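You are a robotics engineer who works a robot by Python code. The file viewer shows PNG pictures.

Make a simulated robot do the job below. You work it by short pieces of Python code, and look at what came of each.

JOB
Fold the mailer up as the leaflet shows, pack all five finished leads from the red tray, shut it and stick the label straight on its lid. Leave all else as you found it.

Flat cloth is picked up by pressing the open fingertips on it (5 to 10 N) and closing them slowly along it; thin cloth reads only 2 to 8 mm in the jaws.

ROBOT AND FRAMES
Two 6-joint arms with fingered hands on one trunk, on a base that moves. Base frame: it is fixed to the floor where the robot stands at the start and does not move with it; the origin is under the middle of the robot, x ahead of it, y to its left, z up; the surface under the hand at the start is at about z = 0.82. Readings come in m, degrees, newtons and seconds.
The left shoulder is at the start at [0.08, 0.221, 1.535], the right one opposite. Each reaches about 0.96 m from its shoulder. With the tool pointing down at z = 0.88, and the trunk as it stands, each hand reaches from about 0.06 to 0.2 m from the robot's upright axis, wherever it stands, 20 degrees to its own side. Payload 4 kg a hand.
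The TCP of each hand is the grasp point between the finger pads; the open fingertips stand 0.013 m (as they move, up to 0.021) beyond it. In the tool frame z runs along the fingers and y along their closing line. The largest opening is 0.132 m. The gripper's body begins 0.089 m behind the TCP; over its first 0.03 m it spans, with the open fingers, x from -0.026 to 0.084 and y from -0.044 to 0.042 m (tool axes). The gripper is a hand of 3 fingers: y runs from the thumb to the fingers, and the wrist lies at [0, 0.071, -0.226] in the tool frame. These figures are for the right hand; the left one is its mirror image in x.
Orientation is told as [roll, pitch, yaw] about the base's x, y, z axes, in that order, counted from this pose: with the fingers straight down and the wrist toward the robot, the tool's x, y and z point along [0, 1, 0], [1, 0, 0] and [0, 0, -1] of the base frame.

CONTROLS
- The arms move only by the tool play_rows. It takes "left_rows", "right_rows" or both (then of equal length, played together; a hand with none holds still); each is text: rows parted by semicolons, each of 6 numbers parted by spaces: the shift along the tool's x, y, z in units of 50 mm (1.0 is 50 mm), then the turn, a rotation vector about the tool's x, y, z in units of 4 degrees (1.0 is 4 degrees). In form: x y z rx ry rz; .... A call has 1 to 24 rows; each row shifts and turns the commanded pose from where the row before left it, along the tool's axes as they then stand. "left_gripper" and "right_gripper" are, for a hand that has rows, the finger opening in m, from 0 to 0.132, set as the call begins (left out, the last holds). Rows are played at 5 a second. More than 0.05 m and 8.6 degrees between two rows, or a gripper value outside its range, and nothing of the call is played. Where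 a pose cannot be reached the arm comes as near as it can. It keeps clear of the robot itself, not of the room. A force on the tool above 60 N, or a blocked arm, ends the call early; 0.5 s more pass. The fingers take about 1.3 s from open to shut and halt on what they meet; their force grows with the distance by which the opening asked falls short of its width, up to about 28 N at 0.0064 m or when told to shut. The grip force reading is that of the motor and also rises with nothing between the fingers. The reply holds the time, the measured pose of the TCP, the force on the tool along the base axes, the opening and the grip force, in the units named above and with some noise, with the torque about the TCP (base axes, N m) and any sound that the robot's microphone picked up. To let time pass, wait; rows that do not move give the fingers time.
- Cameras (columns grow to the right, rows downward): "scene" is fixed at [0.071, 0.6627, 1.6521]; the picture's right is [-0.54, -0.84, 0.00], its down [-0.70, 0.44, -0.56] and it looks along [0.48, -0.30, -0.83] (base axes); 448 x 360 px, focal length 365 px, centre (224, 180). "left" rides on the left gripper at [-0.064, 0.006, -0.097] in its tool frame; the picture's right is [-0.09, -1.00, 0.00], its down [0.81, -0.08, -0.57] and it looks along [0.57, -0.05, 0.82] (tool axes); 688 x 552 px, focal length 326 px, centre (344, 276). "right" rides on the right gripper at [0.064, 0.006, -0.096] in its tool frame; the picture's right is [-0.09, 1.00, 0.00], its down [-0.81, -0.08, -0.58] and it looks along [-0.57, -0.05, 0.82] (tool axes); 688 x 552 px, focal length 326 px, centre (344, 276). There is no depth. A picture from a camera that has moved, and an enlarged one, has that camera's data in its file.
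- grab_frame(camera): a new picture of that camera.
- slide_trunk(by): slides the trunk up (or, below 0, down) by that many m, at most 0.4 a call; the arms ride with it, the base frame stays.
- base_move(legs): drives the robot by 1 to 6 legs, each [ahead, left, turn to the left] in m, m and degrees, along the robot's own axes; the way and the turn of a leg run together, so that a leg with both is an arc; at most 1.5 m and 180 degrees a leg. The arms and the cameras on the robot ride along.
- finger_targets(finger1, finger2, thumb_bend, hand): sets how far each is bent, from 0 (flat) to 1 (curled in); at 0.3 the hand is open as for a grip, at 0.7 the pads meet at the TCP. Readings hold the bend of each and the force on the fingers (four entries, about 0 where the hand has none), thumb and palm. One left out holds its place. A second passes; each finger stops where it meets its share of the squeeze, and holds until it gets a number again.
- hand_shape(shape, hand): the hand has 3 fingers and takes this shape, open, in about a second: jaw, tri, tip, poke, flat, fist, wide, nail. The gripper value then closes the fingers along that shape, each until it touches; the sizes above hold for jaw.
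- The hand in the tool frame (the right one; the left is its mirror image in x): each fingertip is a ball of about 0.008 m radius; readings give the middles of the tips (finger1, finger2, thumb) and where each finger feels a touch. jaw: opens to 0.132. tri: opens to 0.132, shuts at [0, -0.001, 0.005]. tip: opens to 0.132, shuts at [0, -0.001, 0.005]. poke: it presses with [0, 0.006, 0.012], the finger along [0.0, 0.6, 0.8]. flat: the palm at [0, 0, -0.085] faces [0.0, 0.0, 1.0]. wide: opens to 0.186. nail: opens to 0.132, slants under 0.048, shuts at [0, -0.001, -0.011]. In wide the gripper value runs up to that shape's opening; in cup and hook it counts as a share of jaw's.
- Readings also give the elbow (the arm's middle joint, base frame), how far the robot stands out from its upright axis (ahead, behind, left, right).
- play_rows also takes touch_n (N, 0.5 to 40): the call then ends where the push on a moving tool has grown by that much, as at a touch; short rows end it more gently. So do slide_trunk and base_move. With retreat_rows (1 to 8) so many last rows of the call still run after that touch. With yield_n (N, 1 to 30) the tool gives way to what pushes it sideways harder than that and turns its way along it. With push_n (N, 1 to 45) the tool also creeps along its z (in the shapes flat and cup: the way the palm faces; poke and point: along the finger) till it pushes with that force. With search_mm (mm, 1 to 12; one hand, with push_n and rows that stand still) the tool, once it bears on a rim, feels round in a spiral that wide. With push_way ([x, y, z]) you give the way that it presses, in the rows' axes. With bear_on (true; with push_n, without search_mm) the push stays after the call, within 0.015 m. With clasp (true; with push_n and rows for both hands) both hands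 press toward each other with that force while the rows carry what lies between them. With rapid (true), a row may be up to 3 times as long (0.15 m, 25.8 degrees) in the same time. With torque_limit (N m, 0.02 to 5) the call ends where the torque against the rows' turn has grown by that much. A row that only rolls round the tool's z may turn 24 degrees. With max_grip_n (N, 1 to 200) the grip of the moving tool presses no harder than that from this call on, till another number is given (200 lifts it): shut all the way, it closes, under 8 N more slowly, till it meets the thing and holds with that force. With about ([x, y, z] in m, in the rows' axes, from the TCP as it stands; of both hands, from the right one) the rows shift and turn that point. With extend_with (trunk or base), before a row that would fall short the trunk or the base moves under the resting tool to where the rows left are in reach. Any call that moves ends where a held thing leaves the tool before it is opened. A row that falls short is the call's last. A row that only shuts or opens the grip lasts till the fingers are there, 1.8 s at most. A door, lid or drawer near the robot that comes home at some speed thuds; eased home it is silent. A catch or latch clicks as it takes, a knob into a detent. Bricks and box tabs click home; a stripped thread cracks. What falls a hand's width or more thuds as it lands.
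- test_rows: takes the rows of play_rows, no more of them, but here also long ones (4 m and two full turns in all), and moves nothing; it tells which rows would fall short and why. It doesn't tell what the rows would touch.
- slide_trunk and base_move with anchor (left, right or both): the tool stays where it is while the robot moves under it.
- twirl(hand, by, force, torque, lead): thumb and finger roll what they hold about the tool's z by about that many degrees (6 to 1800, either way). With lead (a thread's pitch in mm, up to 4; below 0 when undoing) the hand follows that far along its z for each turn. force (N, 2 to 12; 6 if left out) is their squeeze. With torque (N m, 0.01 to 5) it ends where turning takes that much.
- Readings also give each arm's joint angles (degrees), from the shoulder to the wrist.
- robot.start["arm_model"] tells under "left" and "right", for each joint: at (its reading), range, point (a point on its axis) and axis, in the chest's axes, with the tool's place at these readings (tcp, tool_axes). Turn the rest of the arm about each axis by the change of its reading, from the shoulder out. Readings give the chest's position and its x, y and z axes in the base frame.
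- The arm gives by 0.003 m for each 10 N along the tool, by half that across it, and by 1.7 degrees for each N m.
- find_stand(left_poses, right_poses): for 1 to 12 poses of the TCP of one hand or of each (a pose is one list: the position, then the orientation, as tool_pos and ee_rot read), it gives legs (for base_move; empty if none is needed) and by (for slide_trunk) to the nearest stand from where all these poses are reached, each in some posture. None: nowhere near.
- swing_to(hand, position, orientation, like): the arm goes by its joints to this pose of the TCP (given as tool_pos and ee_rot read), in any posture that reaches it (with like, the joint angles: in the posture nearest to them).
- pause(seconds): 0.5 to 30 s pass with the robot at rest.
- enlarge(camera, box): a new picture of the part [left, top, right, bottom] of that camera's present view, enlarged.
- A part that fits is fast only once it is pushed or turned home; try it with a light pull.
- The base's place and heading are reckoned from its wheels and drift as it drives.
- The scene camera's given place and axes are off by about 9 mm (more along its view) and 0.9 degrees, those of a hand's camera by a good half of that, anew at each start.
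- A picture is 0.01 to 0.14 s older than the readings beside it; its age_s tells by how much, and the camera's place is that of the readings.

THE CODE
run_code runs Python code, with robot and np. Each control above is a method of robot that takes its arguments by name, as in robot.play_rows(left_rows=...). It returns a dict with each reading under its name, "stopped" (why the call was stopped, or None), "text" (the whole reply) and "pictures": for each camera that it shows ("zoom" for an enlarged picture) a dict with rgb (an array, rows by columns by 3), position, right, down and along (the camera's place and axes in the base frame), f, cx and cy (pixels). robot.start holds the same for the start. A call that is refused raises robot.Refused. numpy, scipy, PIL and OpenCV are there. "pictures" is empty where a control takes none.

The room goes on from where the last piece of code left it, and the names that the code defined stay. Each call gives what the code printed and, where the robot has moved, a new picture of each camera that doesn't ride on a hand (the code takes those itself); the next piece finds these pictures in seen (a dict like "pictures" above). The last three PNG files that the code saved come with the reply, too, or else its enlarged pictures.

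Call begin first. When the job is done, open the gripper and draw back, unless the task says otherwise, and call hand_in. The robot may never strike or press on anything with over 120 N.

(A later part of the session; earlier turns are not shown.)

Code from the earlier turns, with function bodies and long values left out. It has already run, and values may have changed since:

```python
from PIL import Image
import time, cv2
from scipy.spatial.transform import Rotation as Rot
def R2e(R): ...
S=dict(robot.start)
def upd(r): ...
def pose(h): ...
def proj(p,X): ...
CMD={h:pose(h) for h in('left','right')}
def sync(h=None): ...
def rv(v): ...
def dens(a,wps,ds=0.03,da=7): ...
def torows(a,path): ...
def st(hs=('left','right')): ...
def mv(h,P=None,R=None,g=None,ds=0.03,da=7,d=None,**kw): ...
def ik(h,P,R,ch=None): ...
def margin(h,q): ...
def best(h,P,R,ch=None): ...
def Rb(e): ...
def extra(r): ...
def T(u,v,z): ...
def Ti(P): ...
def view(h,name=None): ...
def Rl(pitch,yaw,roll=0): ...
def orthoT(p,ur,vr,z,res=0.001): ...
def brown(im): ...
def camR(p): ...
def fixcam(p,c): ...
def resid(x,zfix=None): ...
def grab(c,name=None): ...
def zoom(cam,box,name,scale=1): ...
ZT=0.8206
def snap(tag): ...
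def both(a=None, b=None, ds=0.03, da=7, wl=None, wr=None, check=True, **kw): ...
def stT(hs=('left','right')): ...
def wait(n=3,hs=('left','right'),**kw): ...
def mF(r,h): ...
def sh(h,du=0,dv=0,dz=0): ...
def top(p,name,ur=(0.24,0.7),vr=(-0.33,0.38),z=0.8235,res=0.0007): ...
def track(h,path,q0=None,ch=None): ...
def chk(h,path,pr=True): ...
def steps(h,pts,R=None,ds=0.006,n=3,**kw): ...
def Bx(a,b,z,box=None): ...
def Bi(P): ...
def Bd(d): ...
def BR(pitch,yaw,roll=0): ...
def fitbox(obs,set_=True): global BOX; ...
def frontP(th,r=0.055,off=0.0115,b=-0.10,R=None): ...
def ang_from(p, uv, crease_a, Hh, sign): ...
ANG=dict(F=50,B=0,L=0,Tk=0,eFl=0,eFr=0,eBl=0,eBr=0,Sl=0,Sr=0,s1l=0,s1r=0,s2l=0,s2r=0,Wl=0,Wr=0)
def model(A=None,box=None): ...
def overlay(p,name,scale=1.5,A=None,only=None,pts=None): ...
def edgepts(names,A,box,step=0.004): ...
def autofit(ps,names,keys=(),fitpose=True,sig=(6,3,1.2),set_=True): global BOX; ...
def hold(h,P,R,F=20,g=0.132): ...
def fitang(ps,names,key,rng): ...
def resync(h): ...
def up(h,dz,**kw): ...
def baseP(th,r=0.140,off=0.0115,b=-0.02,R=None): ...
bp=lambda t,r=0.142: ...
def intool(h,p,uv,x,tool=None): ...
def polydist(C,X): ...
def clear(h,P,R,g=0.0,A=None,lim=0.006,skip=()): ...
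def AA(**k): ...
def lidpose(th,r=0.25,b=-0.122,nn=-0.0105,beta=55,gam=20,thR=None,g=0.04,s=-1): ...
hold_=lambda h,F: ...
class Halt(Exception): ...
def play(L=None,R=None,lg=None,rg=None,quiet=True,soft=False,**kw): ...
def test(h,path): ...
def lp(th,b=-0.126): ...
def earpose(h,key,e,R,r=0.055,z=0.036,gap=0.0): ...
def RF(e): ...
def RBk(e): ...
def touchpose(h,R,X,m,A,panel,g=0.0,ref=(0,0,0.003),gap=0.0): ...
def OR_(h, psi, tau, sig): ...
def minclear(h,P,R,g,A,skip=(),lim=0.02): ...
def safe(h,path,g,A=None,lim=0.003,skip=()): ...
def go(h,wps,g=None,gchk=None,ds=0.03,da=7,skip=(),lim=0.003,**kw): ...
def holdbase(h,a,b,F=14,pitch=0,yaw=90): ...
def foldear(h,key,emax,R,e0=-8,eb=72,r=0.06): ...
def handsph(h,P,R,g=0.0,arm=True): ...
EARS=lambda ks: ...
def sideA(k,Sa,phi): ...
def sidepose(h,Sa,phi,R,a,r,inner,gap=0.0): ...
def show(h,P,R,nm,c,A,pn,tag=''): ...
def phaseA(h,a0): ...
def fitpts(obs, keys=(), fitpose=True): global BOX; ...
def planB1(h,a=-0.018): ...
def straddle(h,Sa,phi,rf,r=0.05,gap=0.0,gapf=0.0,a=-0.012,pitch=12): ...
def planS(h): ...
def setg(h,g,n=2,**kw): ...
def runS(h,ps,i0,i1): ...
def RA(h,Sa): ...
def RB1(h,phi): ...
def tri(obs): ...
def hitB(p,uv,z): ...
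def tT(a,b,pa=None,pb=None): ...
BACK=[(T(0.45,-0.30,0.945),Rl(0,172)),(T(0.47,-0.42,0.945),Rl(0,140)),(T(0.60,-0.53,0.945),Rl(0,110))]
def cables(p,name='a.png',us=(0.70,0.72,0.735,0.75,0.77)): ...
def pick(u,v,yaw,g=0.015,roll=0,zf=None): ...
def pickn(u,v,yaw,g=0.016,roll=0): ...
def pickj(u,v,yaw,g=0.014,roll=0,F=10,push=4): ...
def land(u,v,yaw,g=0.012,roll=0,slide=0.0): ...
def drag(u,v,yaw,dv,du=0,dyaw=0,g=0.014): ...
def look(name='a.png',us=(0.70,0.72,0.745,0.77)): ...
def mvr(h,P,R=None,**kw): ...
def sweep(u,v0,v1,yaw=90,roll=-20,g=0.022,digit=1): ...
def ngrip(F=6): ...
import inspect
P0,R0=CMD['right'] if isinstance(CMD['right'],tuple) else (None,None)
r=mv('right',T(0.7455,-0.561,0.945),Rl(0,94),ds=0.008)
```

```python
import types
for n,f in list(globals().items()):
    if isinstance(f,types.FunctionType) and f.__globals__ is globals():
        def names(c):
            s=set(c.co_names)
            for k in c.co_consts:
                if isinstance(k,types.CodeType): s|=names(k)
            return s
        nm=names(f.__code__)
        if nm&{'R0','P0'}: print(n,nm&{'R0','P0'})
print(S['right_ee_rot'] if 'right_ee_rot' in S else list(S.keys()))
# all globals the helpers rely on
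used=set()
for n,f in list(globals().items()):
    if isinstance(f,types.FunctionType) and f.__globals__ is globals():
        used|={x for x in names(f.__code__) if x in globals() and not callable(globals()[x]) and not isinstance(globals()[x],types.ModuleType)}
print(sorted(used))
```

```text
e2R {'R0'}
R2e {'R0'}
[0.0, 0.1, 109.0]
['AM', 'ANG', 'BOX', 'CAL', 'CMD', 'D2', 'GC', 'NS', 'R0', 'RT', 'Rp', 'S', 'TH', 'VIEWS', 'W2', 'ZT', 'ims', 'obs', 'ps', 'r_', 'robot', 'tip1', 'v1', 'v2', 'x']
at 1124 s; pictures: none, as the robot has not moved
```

```python
R0=np.array([[0.,1,0],[1,0,0],[0,0,-1]])
def e2R(e,_R0=R0.copy()): return Rot.from_euler('xyz',e,degrees=True).as_matrix()@_R0
print(e2R([0,0,109]), Rl(0,94))
print(BR(0,180)); print(BACK[0][1])
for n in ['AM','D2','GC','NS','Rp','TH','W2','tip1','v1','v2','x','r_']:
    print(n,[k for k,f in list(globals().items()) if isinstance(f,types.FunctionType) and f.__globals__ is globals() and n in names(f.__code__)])
```

```text
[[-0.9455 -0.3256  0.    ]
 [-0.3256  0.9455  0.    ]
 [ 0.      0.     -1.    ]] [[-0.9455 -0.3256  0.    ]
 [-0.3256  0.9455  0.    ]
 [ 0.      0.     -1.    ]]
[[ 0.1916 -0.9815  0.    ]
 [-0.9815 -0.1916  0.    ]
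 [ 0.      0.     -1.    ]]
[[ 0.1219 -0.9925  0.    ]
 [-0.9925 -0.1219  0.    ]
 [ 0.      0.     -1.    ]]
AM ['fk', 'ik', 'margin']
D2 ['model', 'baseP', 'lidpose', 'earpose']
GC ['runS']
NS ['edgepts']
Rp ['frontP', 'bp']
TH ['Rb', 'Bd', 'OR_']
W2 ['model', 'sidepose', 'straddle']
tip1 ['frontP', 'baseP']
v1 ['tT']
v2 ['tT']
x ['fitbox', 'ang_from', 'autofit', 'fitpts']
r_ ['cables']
at 1124 s; pictures: none, as the robot has not moved
```

```python
import copy
_PROT={k:copy.deepcopy(globals()[k]) for k in ['R0','RT','ZT','D2','W2']}
def guard():
    for k,v in _PROT.items():
        assert np.allclose(globals()[k],v), 'clobbered '+k
_play4=play
def play(*a,**k):
    guard(); return _play4(*a,**k)
resync('right'); sync('left')
print(Ti(CMD['right'][0]),R2e(CMD['right'][1]),Ti(CMD['left'][0]),R2e(CMD['left'][1]))
mv('right',T(0.70,-0.56,1.0),Rl(0,92))
mv('right',T(0.66,-0.56,0.96),Rl(0,92)); wait(4,('right',))
p=grab('right','a.png'); cables(p,'b.png',us=(0.68,0.70,0.72,0.745,0.77,0.79))
stT()
```

```text
[ 0.763  -0.5197  1.0189] [  0.   0. 109.] [0.4701 0.3597 1.0486] [-61.8   0.  140.1]
0.68 [(-0.5006, 0.0064), (-0.5928, 0.0068), (-0.6354, 0.008)]
0.7 [(-0.5024, 0.006), (-0.5948, 0.0068), (-0.6092, 0.0116), (-0.6382, 0.0072)]
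0.72 [(-0.4256, 0.0116), (-0.503, 0.0064), (-0.5976, 0.0084), (-0.6124, 0.0068), (-0.6396, 0.0068)]
0.745 [(-0.423, 0.0064), (-0.5028, 0.006), (-0.5832, 0.0084), (-0.5962, 0.0072), (-0.6122, 0.0064), (-0.6398, 0.0064)]
0.77 [(-0.501, 0.0056), (-0.565, 0.0072), (-0.5952, 0.0068), (-0.6102, 0.0072), (-0.6384, 0.0068)]
0.79 [(-0.4256, 0.0116), (-0.4986, 0.0056), (-0.5482, 0.0072), (-0.5942, 0.0072), (-0.6076, 0.0076), (-0.6368, 0.0068)]
  left T [0.4702 0.3596 1.0487] F [0.1 0.2 0. ] gap 0.1314 gf 0.1 q [58, 0, 0, 130, 60, -88, 64]
  right T [ 0.6603 -0.5614  0.9615] F [-1.4  0.3  0.5] gap 0.0988 gf 0.1 q [8, 34, 0, 87, -42, -107, -117]
at 1128 s; pictures: scene, a.png, b.png
```

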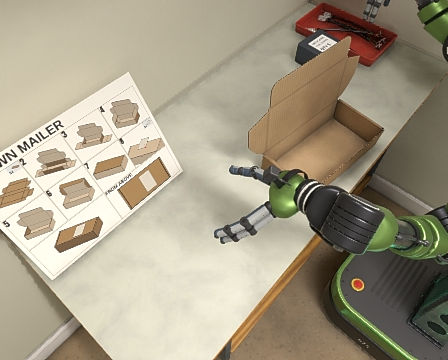

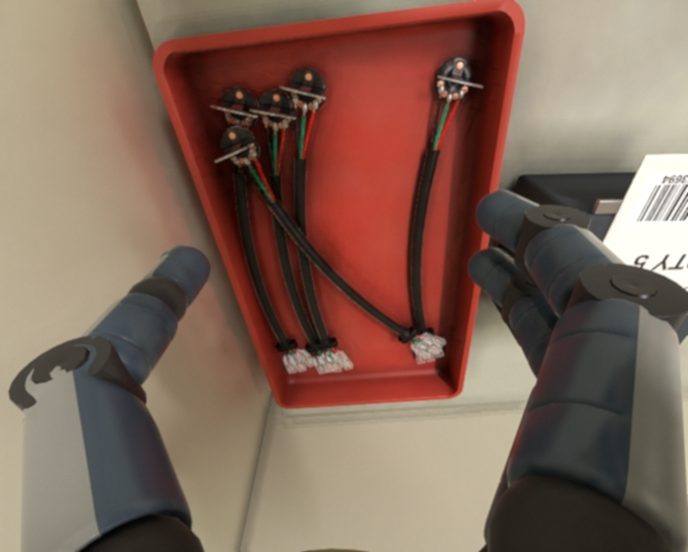

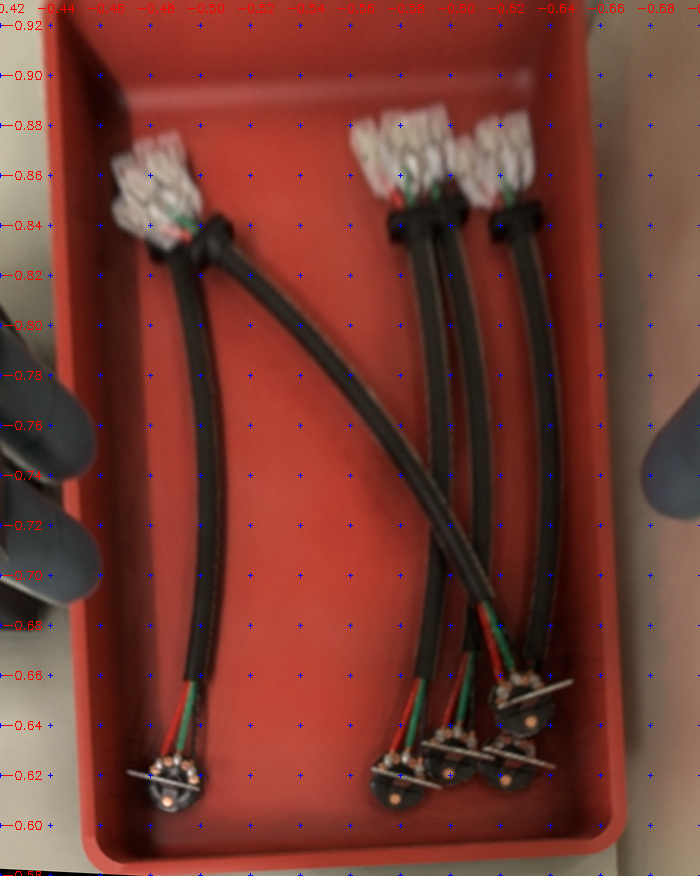

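```python
res_=[]
for vv in (-0.52,-0.60):
    mv('right',T(0.69,vv,0.93),Rl(0,92)); wait(4,('right',))
    print(vv); res_.append((grab('right'),)); o_=cables(res_[-1][0],'a.png' if vv>-0.55 else 'b.png',us=(0.755,0.765,0.775,0.785))
    print(Ti(res_[-1][0]['position']))
```

```text
-0.52
0.755 [(-0.502, 0.006), (-0.5778, 0.0096), (-0.5958, 0.0088), (-0.6104, 0.0084), (-0.6388, 0.0108)]
0.765 [(-0.5014, 0.0064), (-0.5704, 0.0092), (-0.5954, 0.0088), (-0.61, 0.0084), (-0.6306, 0.0088)]
0.775 [(-0.5002, 0.0064), (-0.5628, 0.0092), (-0.5952, 0.0092), (-0.609, 0.0088)]
0.785 [(-0.499, 0.0064), (-0.5544, 0.0092), (-0.5944, 0.0092), (-0.6078, 0.0088), (-0.6362, 0.0088)]
[ 0.6284 -0.5159  1.0322]
-0.6
0.755 [(-0.5752, 0.0084), (-0.5964, 0.0068), (-0.6122, 0.0072), (-0.6402, 0.0064)]
0.765 [(-0.4292, 0.0068), (-0.4448, 0.0084), (-0.5678, 0.008), (-0.596, 0.0068), (-0.6116, 0.0068), (-0.6398, 0.0064)]
0.775 [(-0.5602, 0.008), (-0.5956, 0.0068), (-0.6106, 0.0072), (-0.639, 0.0064)]
0.785 [(-0.4262, 0.0128), (-0.5514, 0.008), (-0.5946, 0.0072), (-0.6092, 0.0068), (-0.6378, 0.0064)]
[ 0.6285 -0.5958  1.0323]
at 1132 s; pictures: scene, a.png, b.png
```

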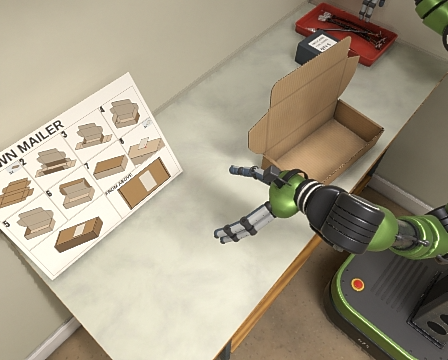

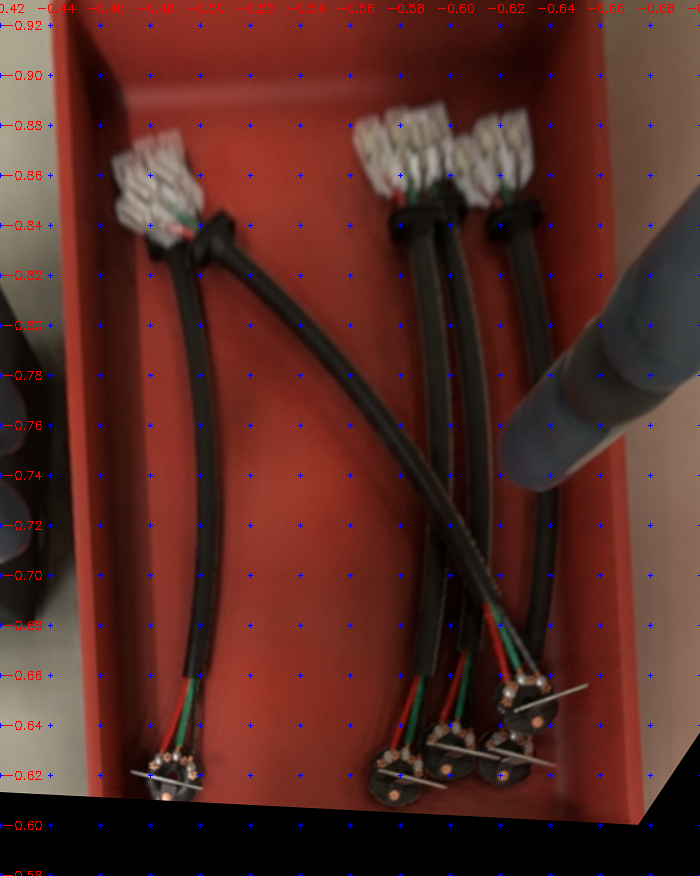

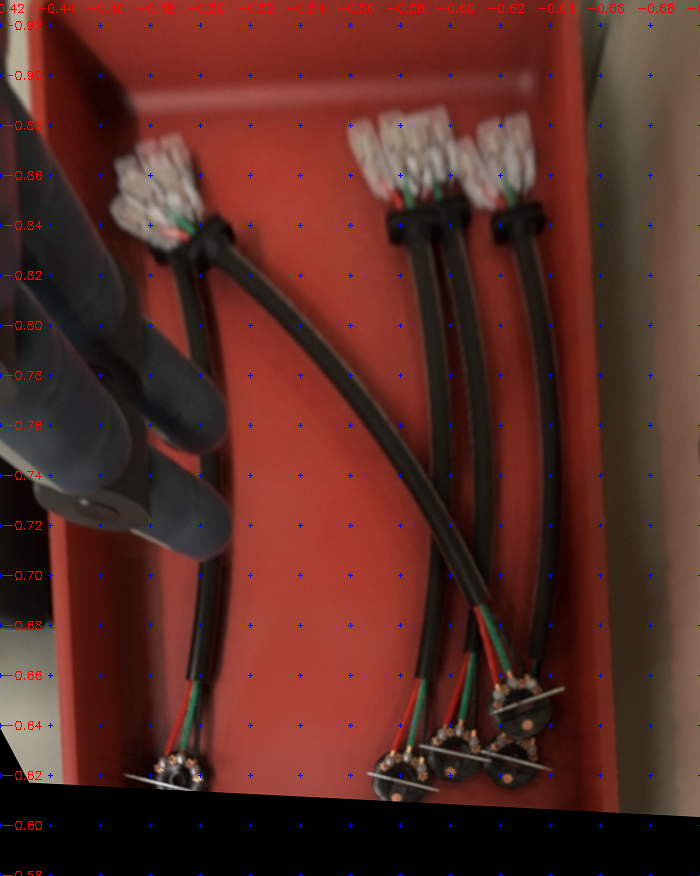

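```python
upd(robot.hand_shape(shape='jaw',hand='right'))
setg('right',0.022,8,max_grip_n=200); resync('right')
Rg=Rl(0,128); yv=Rg[:,1]; print(Ti(yv))
Pg=T(0.7615,-0.568,ZT+0.0195)+yv*0.002
mv('right',Pg+[0,0,0.05],Rg); wait(2,('right',)); resync('right'); mv('right',Pg+[0,0,0.018],Rg,ds=0.008); wait(2,('right',))
print(Ti(pose('right')[0]),S['right_fingertips'])
grab('right','a.png')
r=mv('right',Pg,ds=0.002,touch_n=2.5); stT(('right',)); print(r['stopped'],r.get('right_touch'))
grab('right','b.png')
```

```text
[-0.6157  0.788   0.    ]
[ 0.7609 -0.5669  0.8595] [[0.0122, 0.019, 0.0054], [-0.0127, 0.0187, 0.0047], [0.0004, -0.0204, 0.004]]
  right T [ 0.761  -0.5666  0.8408] F [-0.8  0.5  0. ] gap 0.021 gf 0.2 q [10, 40, 0, 55, -29, -66, -131]
None [None, None, [0.0044, -0.0272, 0.0086]]
at 1145 s; pictures: scene, a.png, b.png
```

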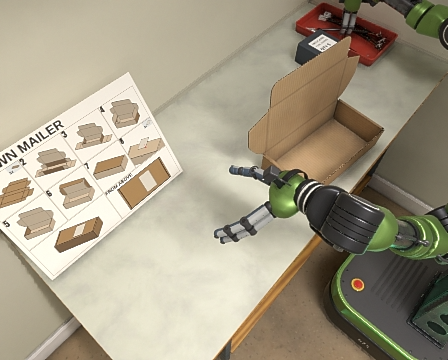

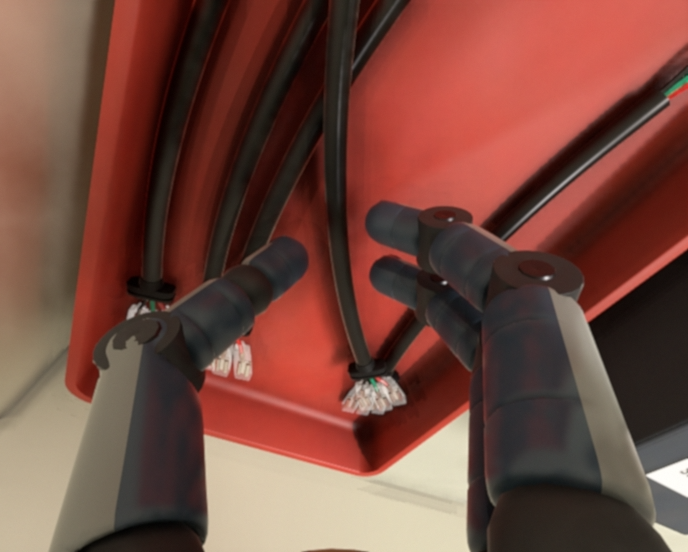

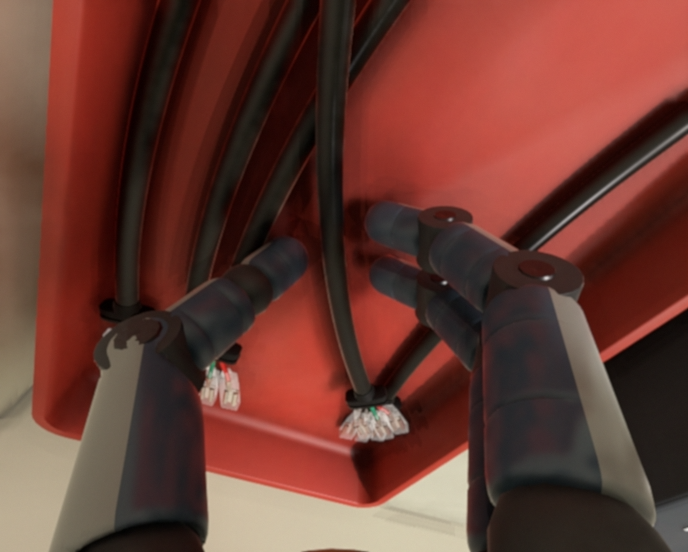

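```python
r=setg('right',0.0,8,max_grip_n=7); print('grip',S['right_finger_gap'],S['right_gripper_force'],S['right_finger forces'],r.get('right_touch'),S['right_fingertips'])
grab('right','a.png')
r=mv('right',d=[0,0,0.03],ds=0.004); r=wait(3,('right',)); print('lifted',S['right_finger_gap'],S['right_finger forces'],mF(r,'right'),r.get('right_touch'))
grab('right','b.png')
```

```text
grip 0.0047 7.3 [3.8, 3.9, 0.1, 0.0, 7.5, 0.0] [[0.0118, 0.0057, 0.0026], [-0.0125, 0.0038, 0.0042], [0.0001, -0.003, 0.0024]] [[0.012, 0.0106, 0.0053], [-0.0115, 0.0094, 0.0046], [-0.0004, -0.0109, 0.0039]]
lifted 0.0047 [3.7, 3.9, 0.0, 0.0, 7.6, 0.0] [ 0.09  0.31 -0.22] [[0.0122, 0.005, 0.0037], [-0.0119, 0.0045, 0.0039], [0.0001, -0.0038, 0.0029]]
at 1151 s; pictures: scene, a.png, b.png
```

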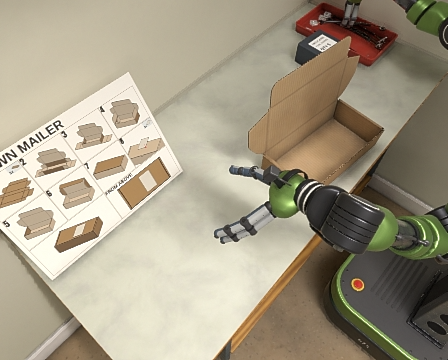

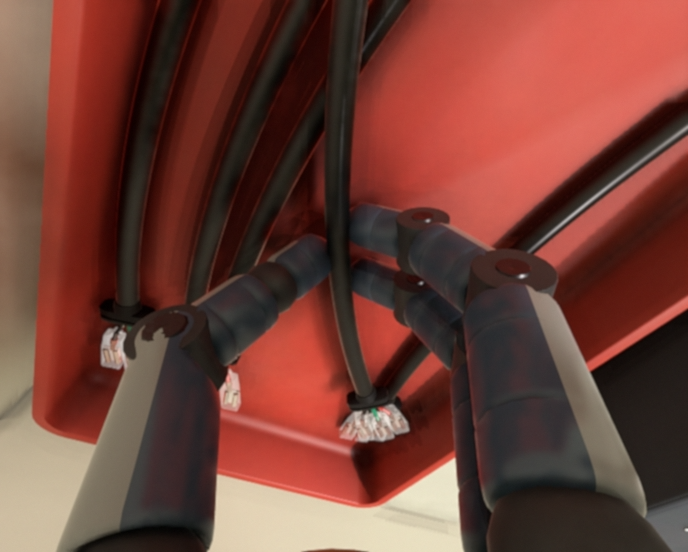

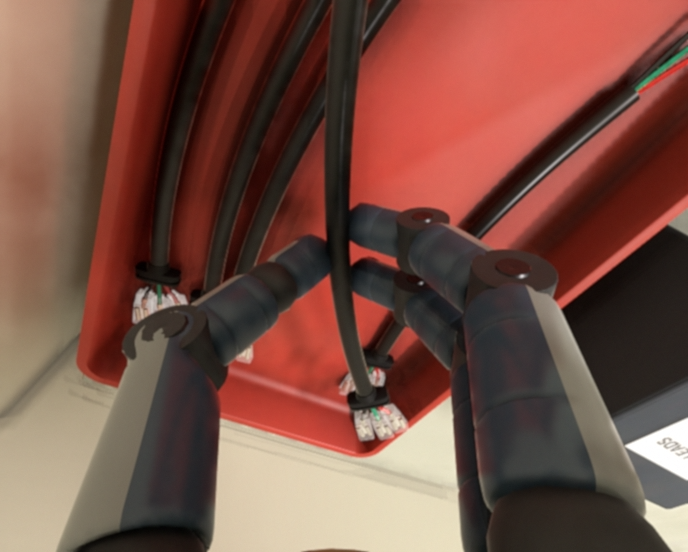

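```python
def held():
    print('  gap',S['right_finger_gap'],S['right_finger forces']); return S['right_finger_gap']>0.0015
r=mv('right',T(0.755,-0.566,0.945),ds=0.008); assert held()
r=mv('right',T(0.68,-0.55,0.945),Rl(0,115),ds=0.012,da=3); assert held()
for P_,R_ in [(T(0.60,-0.53,0.945),Rl(0,115)),(T(0.47,-0.42,0.945),Rl(0,140)),(T(0.45,-0.30,0.945),Rl(0,172))]:
    r=mv('right',P_,R_,ds=0.015,da=3); assert held()
stT(('right',))
p=grab('right','a.png'); zoom('scene',[240,20,448,200],'b.png',1)
```

```text
gap 0.0047 [3.6, 3.9, 0.1, 0.1, 7.4, 0.0]
  gap 0.0045 [3.1, 3.8, 0.0, 0.0, 6.8, 0.1]
  gap 0.0045 [3.2, 3.8, 0.0, 0.0, 6.7, 0.0]
  gap 0.0045 [3.2, 3.8, 0.0, 0.0, 6.7, 0.1]
  gap 0.0045 [3.2, 3.8, 0.1, 0.0, 6.6, 0.0]
  right T [ 0.4489 -0.2978  0.9471] F [-0.1  0.4 -0.2] gap 0.0045 gf 6.9 q [-25, -1, 0, 135, -21, -98, -156]
at 1162 s; pictures: scene, a.png, b.png
```

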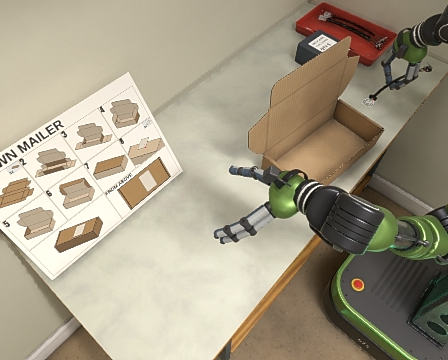

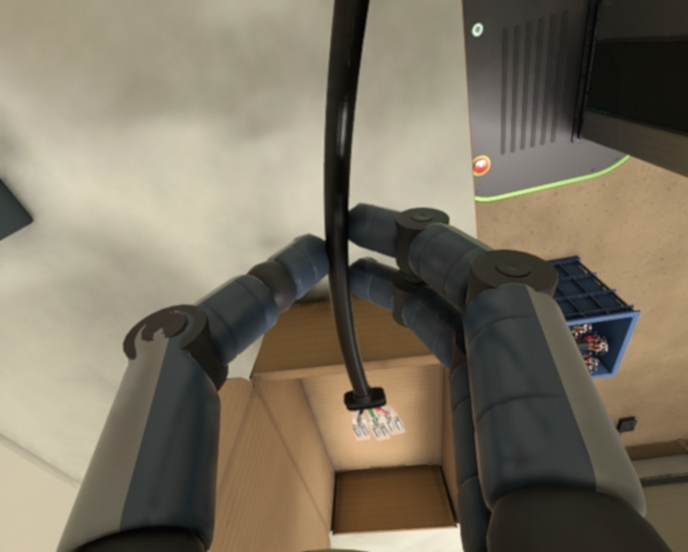

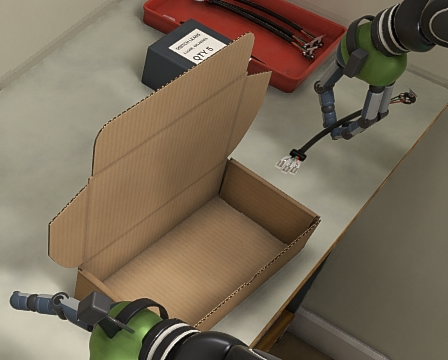

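```python
for a_,pt in [(0.045,20),(0.04,15),(0.03,10),(0.02,5),(0.01,0),(0.0,0),(-0.01,-5),(-0.02,-10)]:
    print(a_,pt,[clear('right',Bx(a_,0,z_),BR(pt,180),0.016,ANG) for z_ in (0.022,0.06,0.125)])
```

```text
0.045 20 [[(-5, 'B', 'tprox'), (-5, 'L', 'tprox'), (-3, 'B', 'ttip'), (-3, 'L', 'ttip'), (1, 'base', 'ftip'), (4, 'table', 'ftip')], [(-2, 'L', 'tprox'), (0, 'L', 'ttip')], [(2, 'L', 'tprox'), (4, 'L', 'ttip')]]
0.04 15 [[(-5, 'B', 'tprox'), (-4, 'L', 'tprox'), (-3, 'B', 'ttip'), (-2, 'L', 'ttip'), (2, 'base', 'ftip'), (5, 'table', 'ftip')], [(-2, 'L', 'tprox'), (0, 'L', 'ttip')], [(3, 'L', 'tprox'), (5, 'L', 'ttip')]]
0.03 10 [[(1, 'B', 'tprox'), (2, 'L', 'tprox'), (3, 'B', 'ttip'), (3, 'base', 'ftip'), (4, 'L', 'ttip')], [(4, 'L', 'tprox'), (6, 'L', 'ttip')], []]
0.02 5 [[(5, 'base', 'ftip')], [], []]
0.01 0 [[], [], []]
0.0 0 [[], [], []]
-0.01 -5 [[(5, 'base', 'ttip')], [], []]
-0.02 -10 [[(4, 'base', 'ttip')], [], []]
at 1162 s; pictures: none, as the robot has not moved
```

```python
r=go('right',[(Bx(-0.01,-0.17,0.125),BR(0,180)),(Bx(0.02,0,0.125),BR(8,180))],gchk=0.016,ds=0.015,da=3); assert held()
r=go('right',[(Bx(0.026,0,0.075),BR(8,180))],gchk=0.016,ds=0.01,lim=0.002); assert held(); wait(2,('right',))
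print(Bi(pose('right')[0]))
p=grab('right','a.png'); zoom('scene',[240,60,420,210],'b.png',1)
```

```text
gap 0.0044 [3.2, 3.9, 0.0, 0.0, 7.1, 0.0]
  gap 0.0044 [3.2, 4.0, 0.0, 0.0, 7.0, 0.1]
[0.0259 0.0016 0.076 ]
at 1170 s; pictures: scene, a.png, b.png
```

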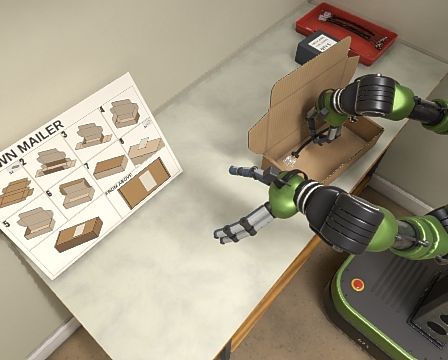

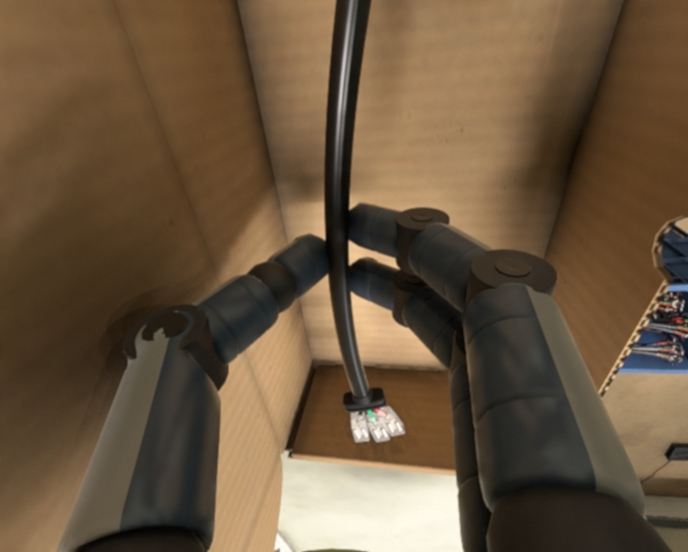

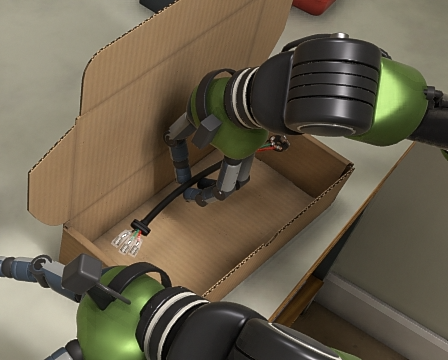

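```python
r=mv('right',Bx(0.024,0,0.022),ds=0.003,touch_n=2.0); print(r['stopped'],Bi(pose('right')[0]),r.get('right_touch')); held()
sync('right') if r['stopped'] else None
r=setg('right',0.014,5); print(r.get('right_touch'))
r=mvr('right',Bx(0.015,0,0.06),ds=0.008); r=mvr('right',Bx(0.005,-0.08,0.14),BR(0,180),ds=0.02); wait(2,('right',))
p=grab('right','a.png'); zoom('scene',[240,60,420,210],'b.png',1)
```

```text
None [0.0236 0.0013 0.0234] [[0.0121, 0.0053, 0.0033], [-0.0119, 0.0047, 0.0035], [-0.0002, -0.0043, 0.0032]]
  gap 0.0045 [3.2, 3.6, 0.1, 0.1, 6.8, 0.0]
None
at 1179 s; pictures: scene, a.png, b.png
```

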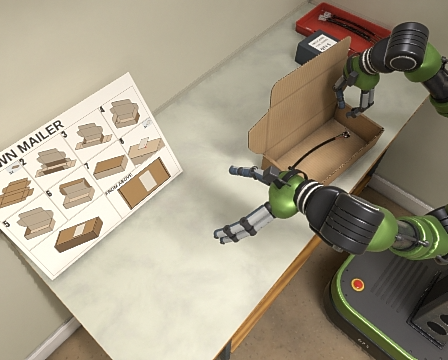

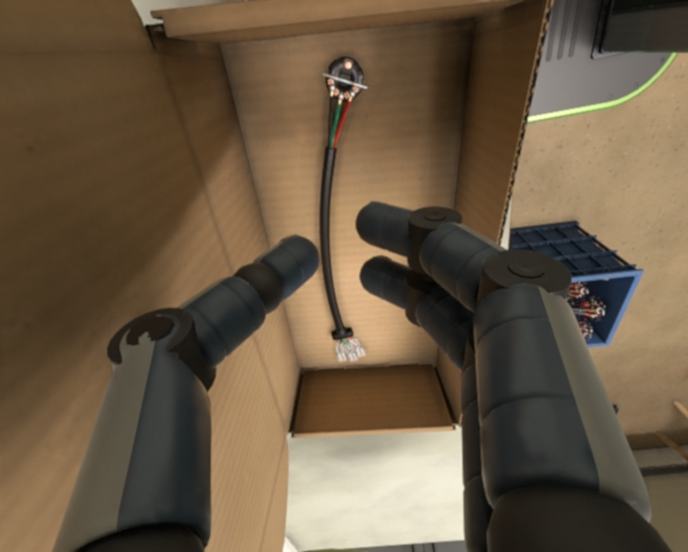

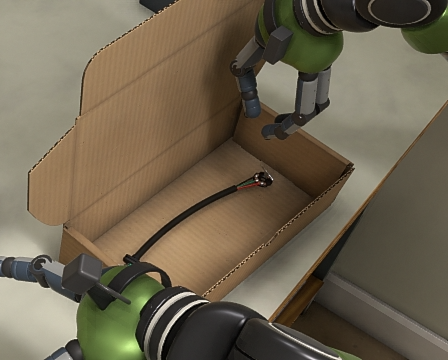

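```python
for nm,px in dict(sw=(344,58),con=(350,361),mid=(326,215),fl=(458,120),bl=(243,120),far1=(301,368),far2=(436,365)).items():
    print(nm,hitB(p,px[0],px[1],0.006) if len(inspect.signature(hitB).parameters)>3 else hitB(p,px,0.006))
```

```text
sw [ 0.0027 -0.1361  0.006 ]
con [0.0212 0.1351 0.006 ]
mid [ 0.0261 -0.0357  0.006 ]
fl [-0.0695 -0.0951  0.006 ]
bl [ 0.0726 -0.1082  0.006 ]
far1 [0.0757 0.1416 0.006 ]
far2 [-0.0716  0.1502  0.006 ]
at 1179 s; pictures: none, as the robot has not moved
```

```python
def toTray():
    mvr('right',Bx(-0.01,-0.17,0.14),BR(0,180))
    play(R=dens(CMD['right'],BACK,0.03,6))
toTray()
cb=look()
sweep(0.742,cb[0.745][0][0]+0.018 if cb[0.745][0][0]<-0.47 else cb[0.745][1][0]+0.018,-0.535)
cb=look()
```

```text
0.7 [(-0.4648, 0.0052), (-0.5036, 0.0068), (-0.596, 0.0076), (-0.6124, 0.0084), (-0.6384, 0.0084)]
0.72 [(-0.5046, 0.0064), (-0.5974, 0.0072), (-0.6134, 0.008), (-0.6402, 0.008)]
0.745 [(-0.5044, 0.006), (-0.5978, 0.0072), (-0.6136, 0.0076), (-0.6408, 0.0076), (-0.6608, 0.006), (-0.6718, 0.012)]
0.77 [(-0.5028, 0.006), (-0.5972, 0.0076), (-0.612, 0.0076), (-0.64, 0.0076), (-0.6782, 0.0064)]
  STOPPED stopped in row 6 (right hand): the force on the tool changed by as much as was asked; the commanded pose now lies on the row's line, as far along as the tool got False
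ball z 0.0211 [[0.0123, 0.0464, -0.0195], [-0.0155, 0.0178, 0.0146], None]
  STOPPED stopped in row 6 (right hand): the force on the tool changed by as much as was asked; the commanded pose now lies on the row's line, as far along as the tool got False
[ 0.7399 -0.5343  0.8318] [-0.2, 1.0, 2.1] [1.9, 0.6, 0.0, 0.1, 0.0, 0.1]
0.7 [(-0.425, 0.0104), (-0.508, 0.0068), (-0.5838, 0.0072), (-0.6008, 0.0076), (-0.627, 0.0088)]
0.72 [(-0.4634, 0.012), (-0.5062, 0.0064), (-0.5854, 0.0072), (-0.602, 0.0076), (-0.6286, 0.008)]
0.745 [(-0.5054, 0.0064), (-0.5858, 0.0072), (-0.6018, 0.0072), (-0.629, 0.0072), (-0.6628, 0.006), (-0.6742, 0.0112)]
0.77 [(-0.5058, 0.0064), (-0.5852, 0.0076), (-0.6, 0.0076), (-0.6284, 0.0076)]
at 1206 s; pictures: scene, a.png
```

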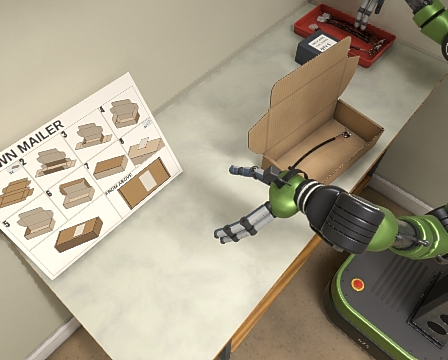

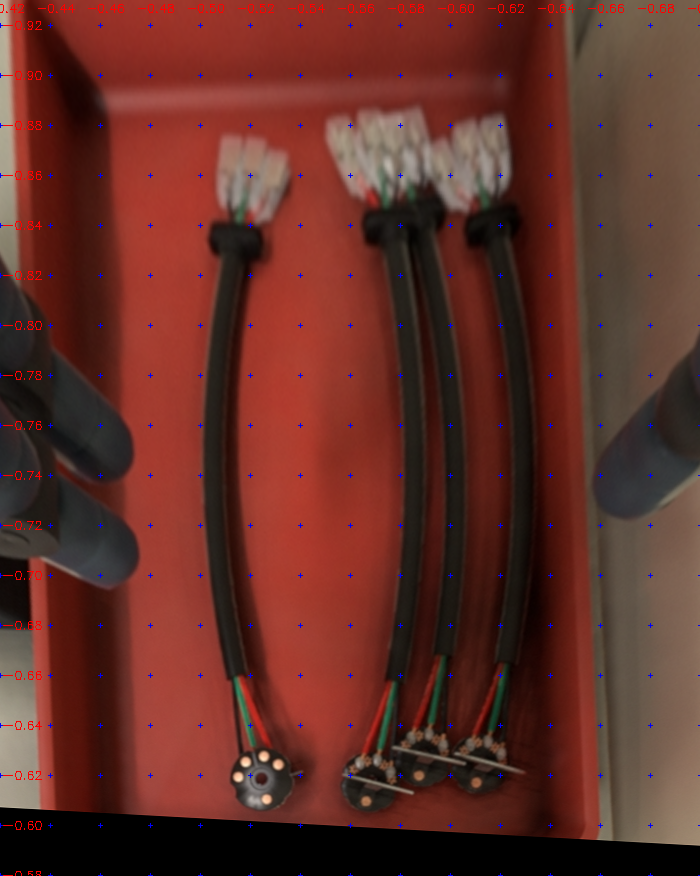

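```python
def heights(vs=(-0.50,-0.58),us=(0.72,0.74,0.76),u0=0.69):
    out=[]
    for i,vv in enumerate(vs):
        mv('right',T(u0,vv,0.93),Rl(0,92),g=0.10,max_grip_n=200); wait(4,('right',)); pp=grab('right')
        print(vv); out.append((Ti(pp['position']),cables(pp,'ab'[i]+'.png',us=us)))
    return out
hh=heights()
```

```text
-0.5
0.72 [(-0.5064, 0.006), (-0.5846, 0.0096), (-0.5998, 0.0088), (-0.6272, 0.0076)]
0.74 [(-0.505, 0.0064), (-0.585, 0.0088), (-0.5986, 0.0056)]
0.76 [(-0.505, 0.0064), (-0.5848, 0.0084), (-0.5978, 0.0056), (-0.6394, 0.008)]
-0.58
0.72 [(-0.4242, 0.0088), (-0.507, 0.0064), (-0.586, 0.0068), (-0.6026, 0.0064), (-0.6298, 0.0072)]
0.74 [(-0.5062, 0.0064), (-0.5864, 0.0068), (-0.6028, 0.0068), (-0.6302, 0.0064)]
0.76 [(-0.5064, 0.0068), (-0.5862, 0.0072), (-0.602, 0.0068), (-0.6298, 0.0064), (-0.6852, 0.0076), (-0.6948, 0.0076)]
at 1210 s; pictures: scene, a.png, b.png
```

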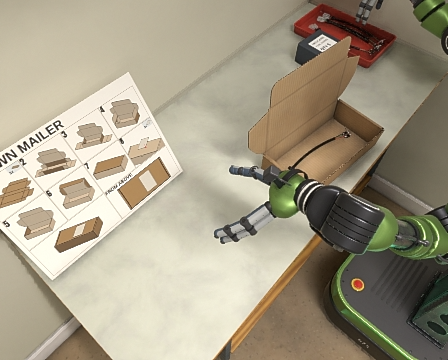

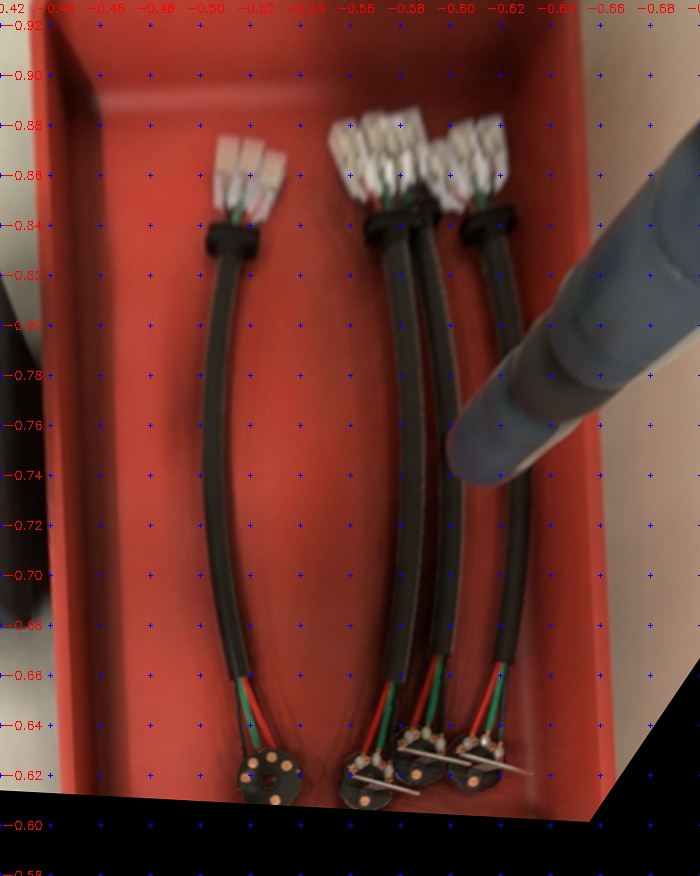

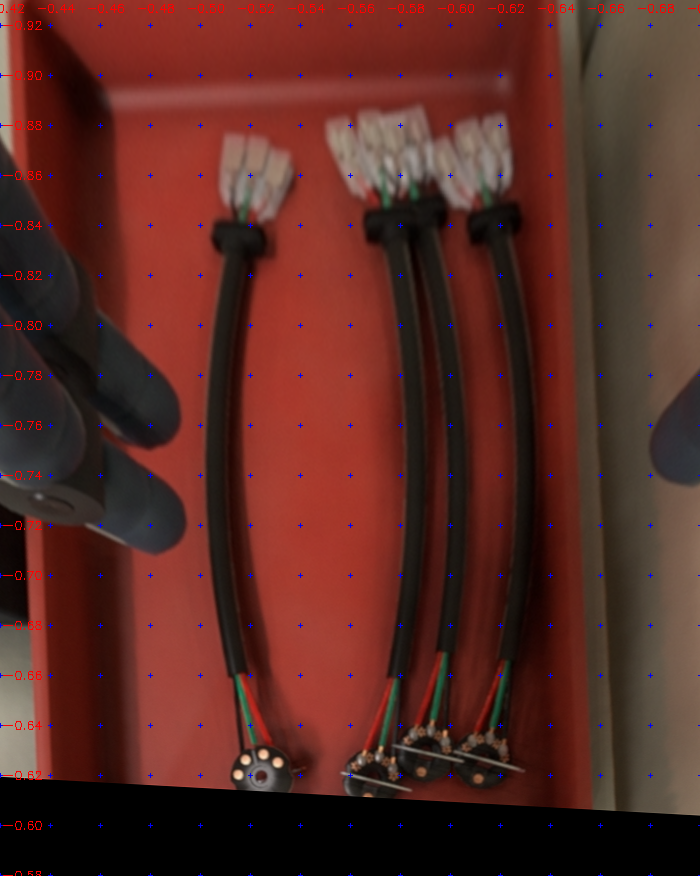

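```python
def centre3(vs=(-0.49,-0.59),u0=0.66,z=0.95):
    ps_=[]
    for vv in vs:
        mv('right',T(u0,vv,z),Rl(0,92),g=0.13,max_grip_n=200); wait(5,('right',)); ps_.append(grab('right'))
    return ps_
def prof(pp,u,v0,zs,w=0.009):
    vv=np.arange(v0-w,v0+w,0.0002); o=[]
    for du in (-0.002,-0.001,0,0.001,0.002):
        q=np.array([proj(pp,T(u+du,v_,ZT+zs)) for v_ in vv]); im=pp['rgb'].astype(np.float32)
        o.append(cv2.remap(im,q[:,0].astype(np.float32)[None],q[:,1].astype(np.float32)[None],cv2.INTER_LINEAR)[0])
    o=np.mean(o,0); red=o[:,0]-o[:,1]; thr=0.5*(min(red[:8].mean(),red[-8:].mean())+red.min()); m=red<thr
    return vv[m].mean(),m.sum()*0.0002
def line3(ps_,us,v0):
    out=[]
    for u in us:
        zs=0.011; v_=v0
        for it in range(3):
            a_,w1=prof(ps_[0],u,v_,zs); b_,w2=prof(ps_[1],u,v_,zs); c1,c2=Ti(ps_[0]['position']),Ti(ps_[1]['position'])
            f=(b_-a_)/((c1[1]-c2[1])+(b_-a_)); H=c1[2]-ZT-zs; v_=a_+(c1[1]-a_)*f; zs+=f*H
        out.append((u,v_,zs)); print(round(u,3),round(v_,4),round(zs,4),round(w1,4),round(w2,4)); v0=v_
    return np.array(out)
pq=centre3()
l1=line3(pq,np.arange(0.745,0.66,-0.01),-0.506)
l1b=line3(pq,np.arange(0.76,0.83,0.02),-0.506)
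Image.fromarray(pq[0]['rgb']).save('a.png')
```

```text
0.745 -0.5076 0.0123 0.0094 0.0084
0.735 -0.5079 0.0132 0.0092 0.008
0.725 -0.5083 0.0147 0.0096 0.0072
0.715 -0.5091 0.0156 0.0098 0.0074
0.705 -0.5103 0.0156 0.0098 0.008
0.695 -0.5114 0.0167 0.0098 0.0072
0.685 -0.5127 0.0162 0.0092 0.0072
0.675 -0.5146 0.0169 0.0094 0.0074
0.665 -0.5162 0.0175 0.0092 0.0072
0.76 -0.5076 0.0112 0.009 0.0092
0.78 -0.5087 0.0096 0.0092 0.0106
0.8 -0.5107 0.0085 0.0094 0.012
0.82 -0.5138 0.0085 0.0094 0.0122
at 1215 s; pictures: scene, a.png
```

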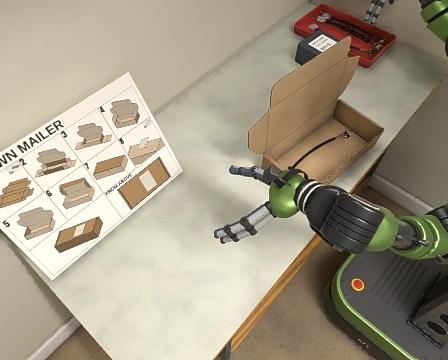

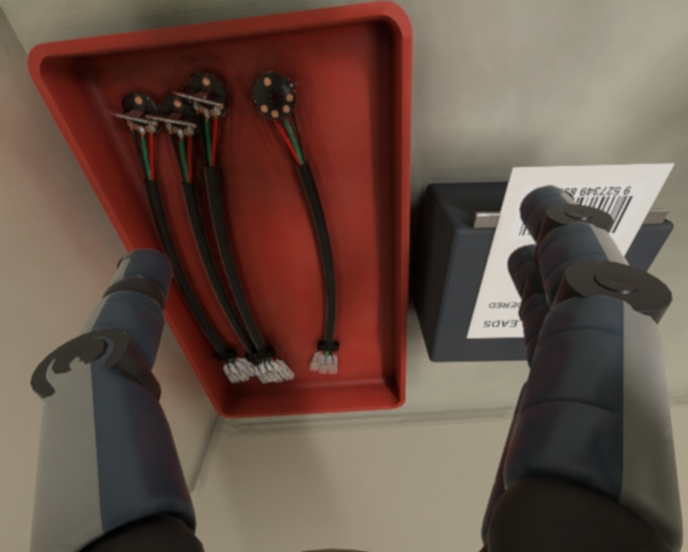

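```python
def jgrasp(u,v,yaw,z=0.0185,g=0.016,F=8,dy=0.0,roll=0,pitch=0):
    Rg=Rl(pitch,yaw,roll); Pg=T(u,v,ZT+z)+Rg[:,1]*dy
    setg('right',g,7,max_grip_n=200)
    mv('right',Pg+[0,0,0.06],Rg); wait(2,('right',)); resync('right'); mv('right',Pg+[0,0,0.016],Rg,ds=0.008); wait(2,('right',))
    r=mv('right',Pg,ds=0.0015,touch_n=2.0); print(Ti(pose('right')[0])-[0,0,ZT],r.get('right_touch'),S['right_finger forces'])
    grab('right','a.png'); return r
def jclose(F=8,dz=0.03):
    r=setg('right',0.0,8,max_grip_n=F); print('grip',S['right_finger_gap'],S['right_finger forces'],r.get('right_touch'),S['right_fingertips'])
    r=mv('right',d=[0,0,dz],ds=0.004); r=wait(3,('right',)); print('lifted',S['right_finger_gap'],S['right_finger forces'],mF(r,'right'),r.get('right_touch'))
    grab('right','b.png')
r=jgrasp(0.69,-0.5115,98,z=0.0175)
```

```text
[ 0.6905 -0.5127  0.0182] [None, None, [0.0008, -0.0186, 0.0151]] [0.0, 0.0, 0.1, 0.0, 1.1, 0.0]
at 1225 s; pictures: scene, a.png
```

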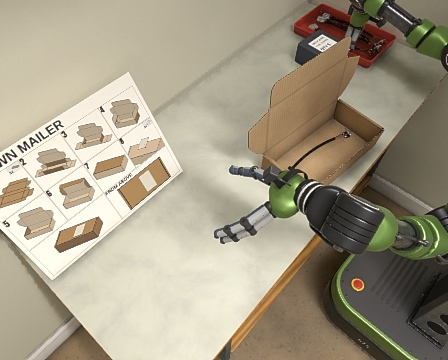

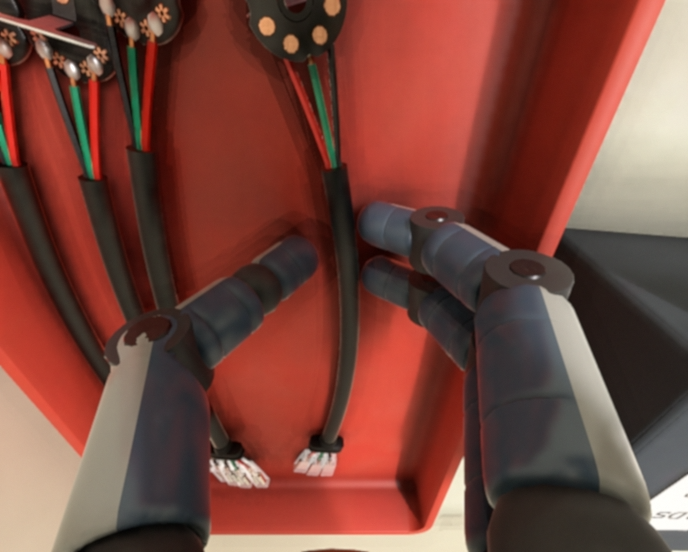

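```python
jclose(9)
```

```text
grip 0.0059 [4.0, 4.2, 0.0, 0.0, 7.9, 0.0] [[0.0114, 0.0035, 0.0035], [-0.0112, 0.0047, 0.0049], [0.0001, -0.0039, 0.0045]] [[0.0119, 0.0102, 0.0057], [-0.0124, 0.0108, 0.0055], [0.0001, -0.0107, 0.0022]]
lifted 0.0058 [3.9, 4.1, 0.1, 0.0, 8.0, 0.1] [-0.01 -0.06  0.03] [[0.0111, 0.0034, 0.0042], [-0.0109, 0.004, 0.0053], [0.0006, -0.0047, 0.004]]
at 1231 s; pictures: scene, b.png
```

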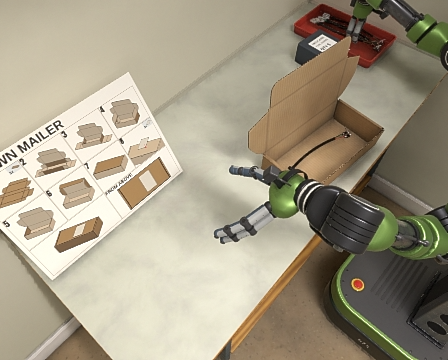

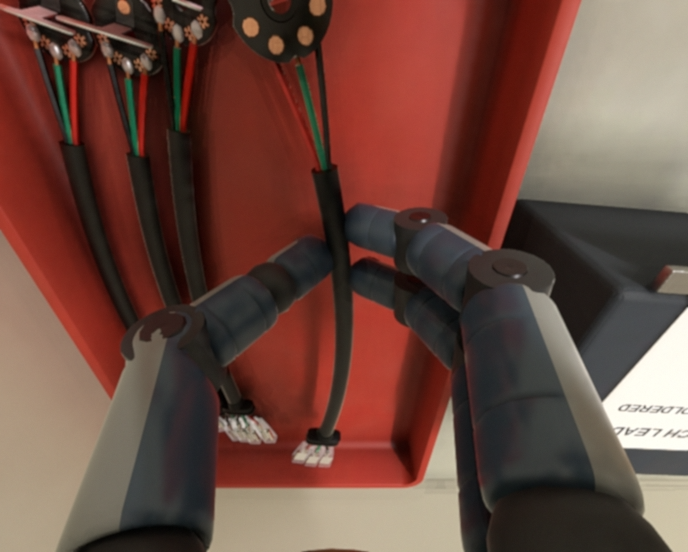

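```python
def leadpts(P,R,pts): return [P-R[:,0]*al+R[:,1]*lf+np.array([0,0,dz]) for al,lf,dz in pts]
LP2=[(0.185,-0.05,-0.02),(0.185,-0.02,-0.02),(0.12,-0.015,-0.015),(-0.087,0.01,-0.01),(-0.087,-0.02,-0.01)]
def leadclear(path,pts):
    M={n:X for n,X in model(ANG).items() if n[0]!='_' and not n.startswith('slot')}; o=[]
    for P,R in path:
        C=np.array(leadpts(P,R,pts)); o.append(min((round(polydist(C,X).min(),3),n) for n,X in M.items()))
    return o
wp=[(T(0.69,-0.52,0.965),Rl(0,98)),(T(0.52,-0.50,0.965),Rl(0,105)),(T(0.43,-0.42,0.965),Rl(0,150)),(T(0.42,-0.34,0.965),Rl(0,174)),(Bx(-0.01,-0.2,0.135),BR(0,183)),(Bx(0.012,-0.049,0.125),BR(0,183))]
path=dens(CMD['right'],wp,0.03,6)
print(leadclear(path,LP2))
print(chk('right',path))
```

```text
[(np.float64(0.292), 'Wr'), (np.float64(0.289), 'Wr'), (np.float64(0.287), 'Wr'), (np.float64(0.288), 'Wr'), (np.float64(0.283), 'Wr'), (np.float64(0.28), 'Wr'), (np.float64(0.28), 'Wr'), (np.float64(0.284), 'Wr'), (np.float64(0.277), 'Wr'), (np.float64(0.26), 'Wr'), (np.float64(0.236), 'Wr'), (np.float64(0.211), 'Wr'), (np.float64(0.183), 'Wr'), (np.float64(0.151), 'Wr'), (np.float64(0.118), 'Wr'), (np.float64(0.086), 'Wr'), (np.float64(0.057), 'Wr'), (np.float64(0.036), 'Wr'), (np.float64(0.019), 'Wr'), (np.float64(0.021), 'Wr'), (np.float64(0.043), 'Wr'), (np.float64(0.052), 's1r'), (np.float64(0.057), 'Sr'), (np.float64(0.052), 'Sr'), (np.float64(0.055), 's1r'), (np.float64(0.057), 'L'), (np.float64(0.055), 'L'), (np.float64(0.051), 'L'), (np.float64(0.047), 'L'), (np.float64(0.043), 'L'), (np.float64(0.04), 'L'), (np.float64(0.036), 'L'), (np.float64(0.032), 'L')]
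right min margin 1.6 end q [ -47.   21.    0.  105.  -29.  -96. -142.]
1.5752208451982028
at 1231 s; pictures: none, as the robot has not moved
```

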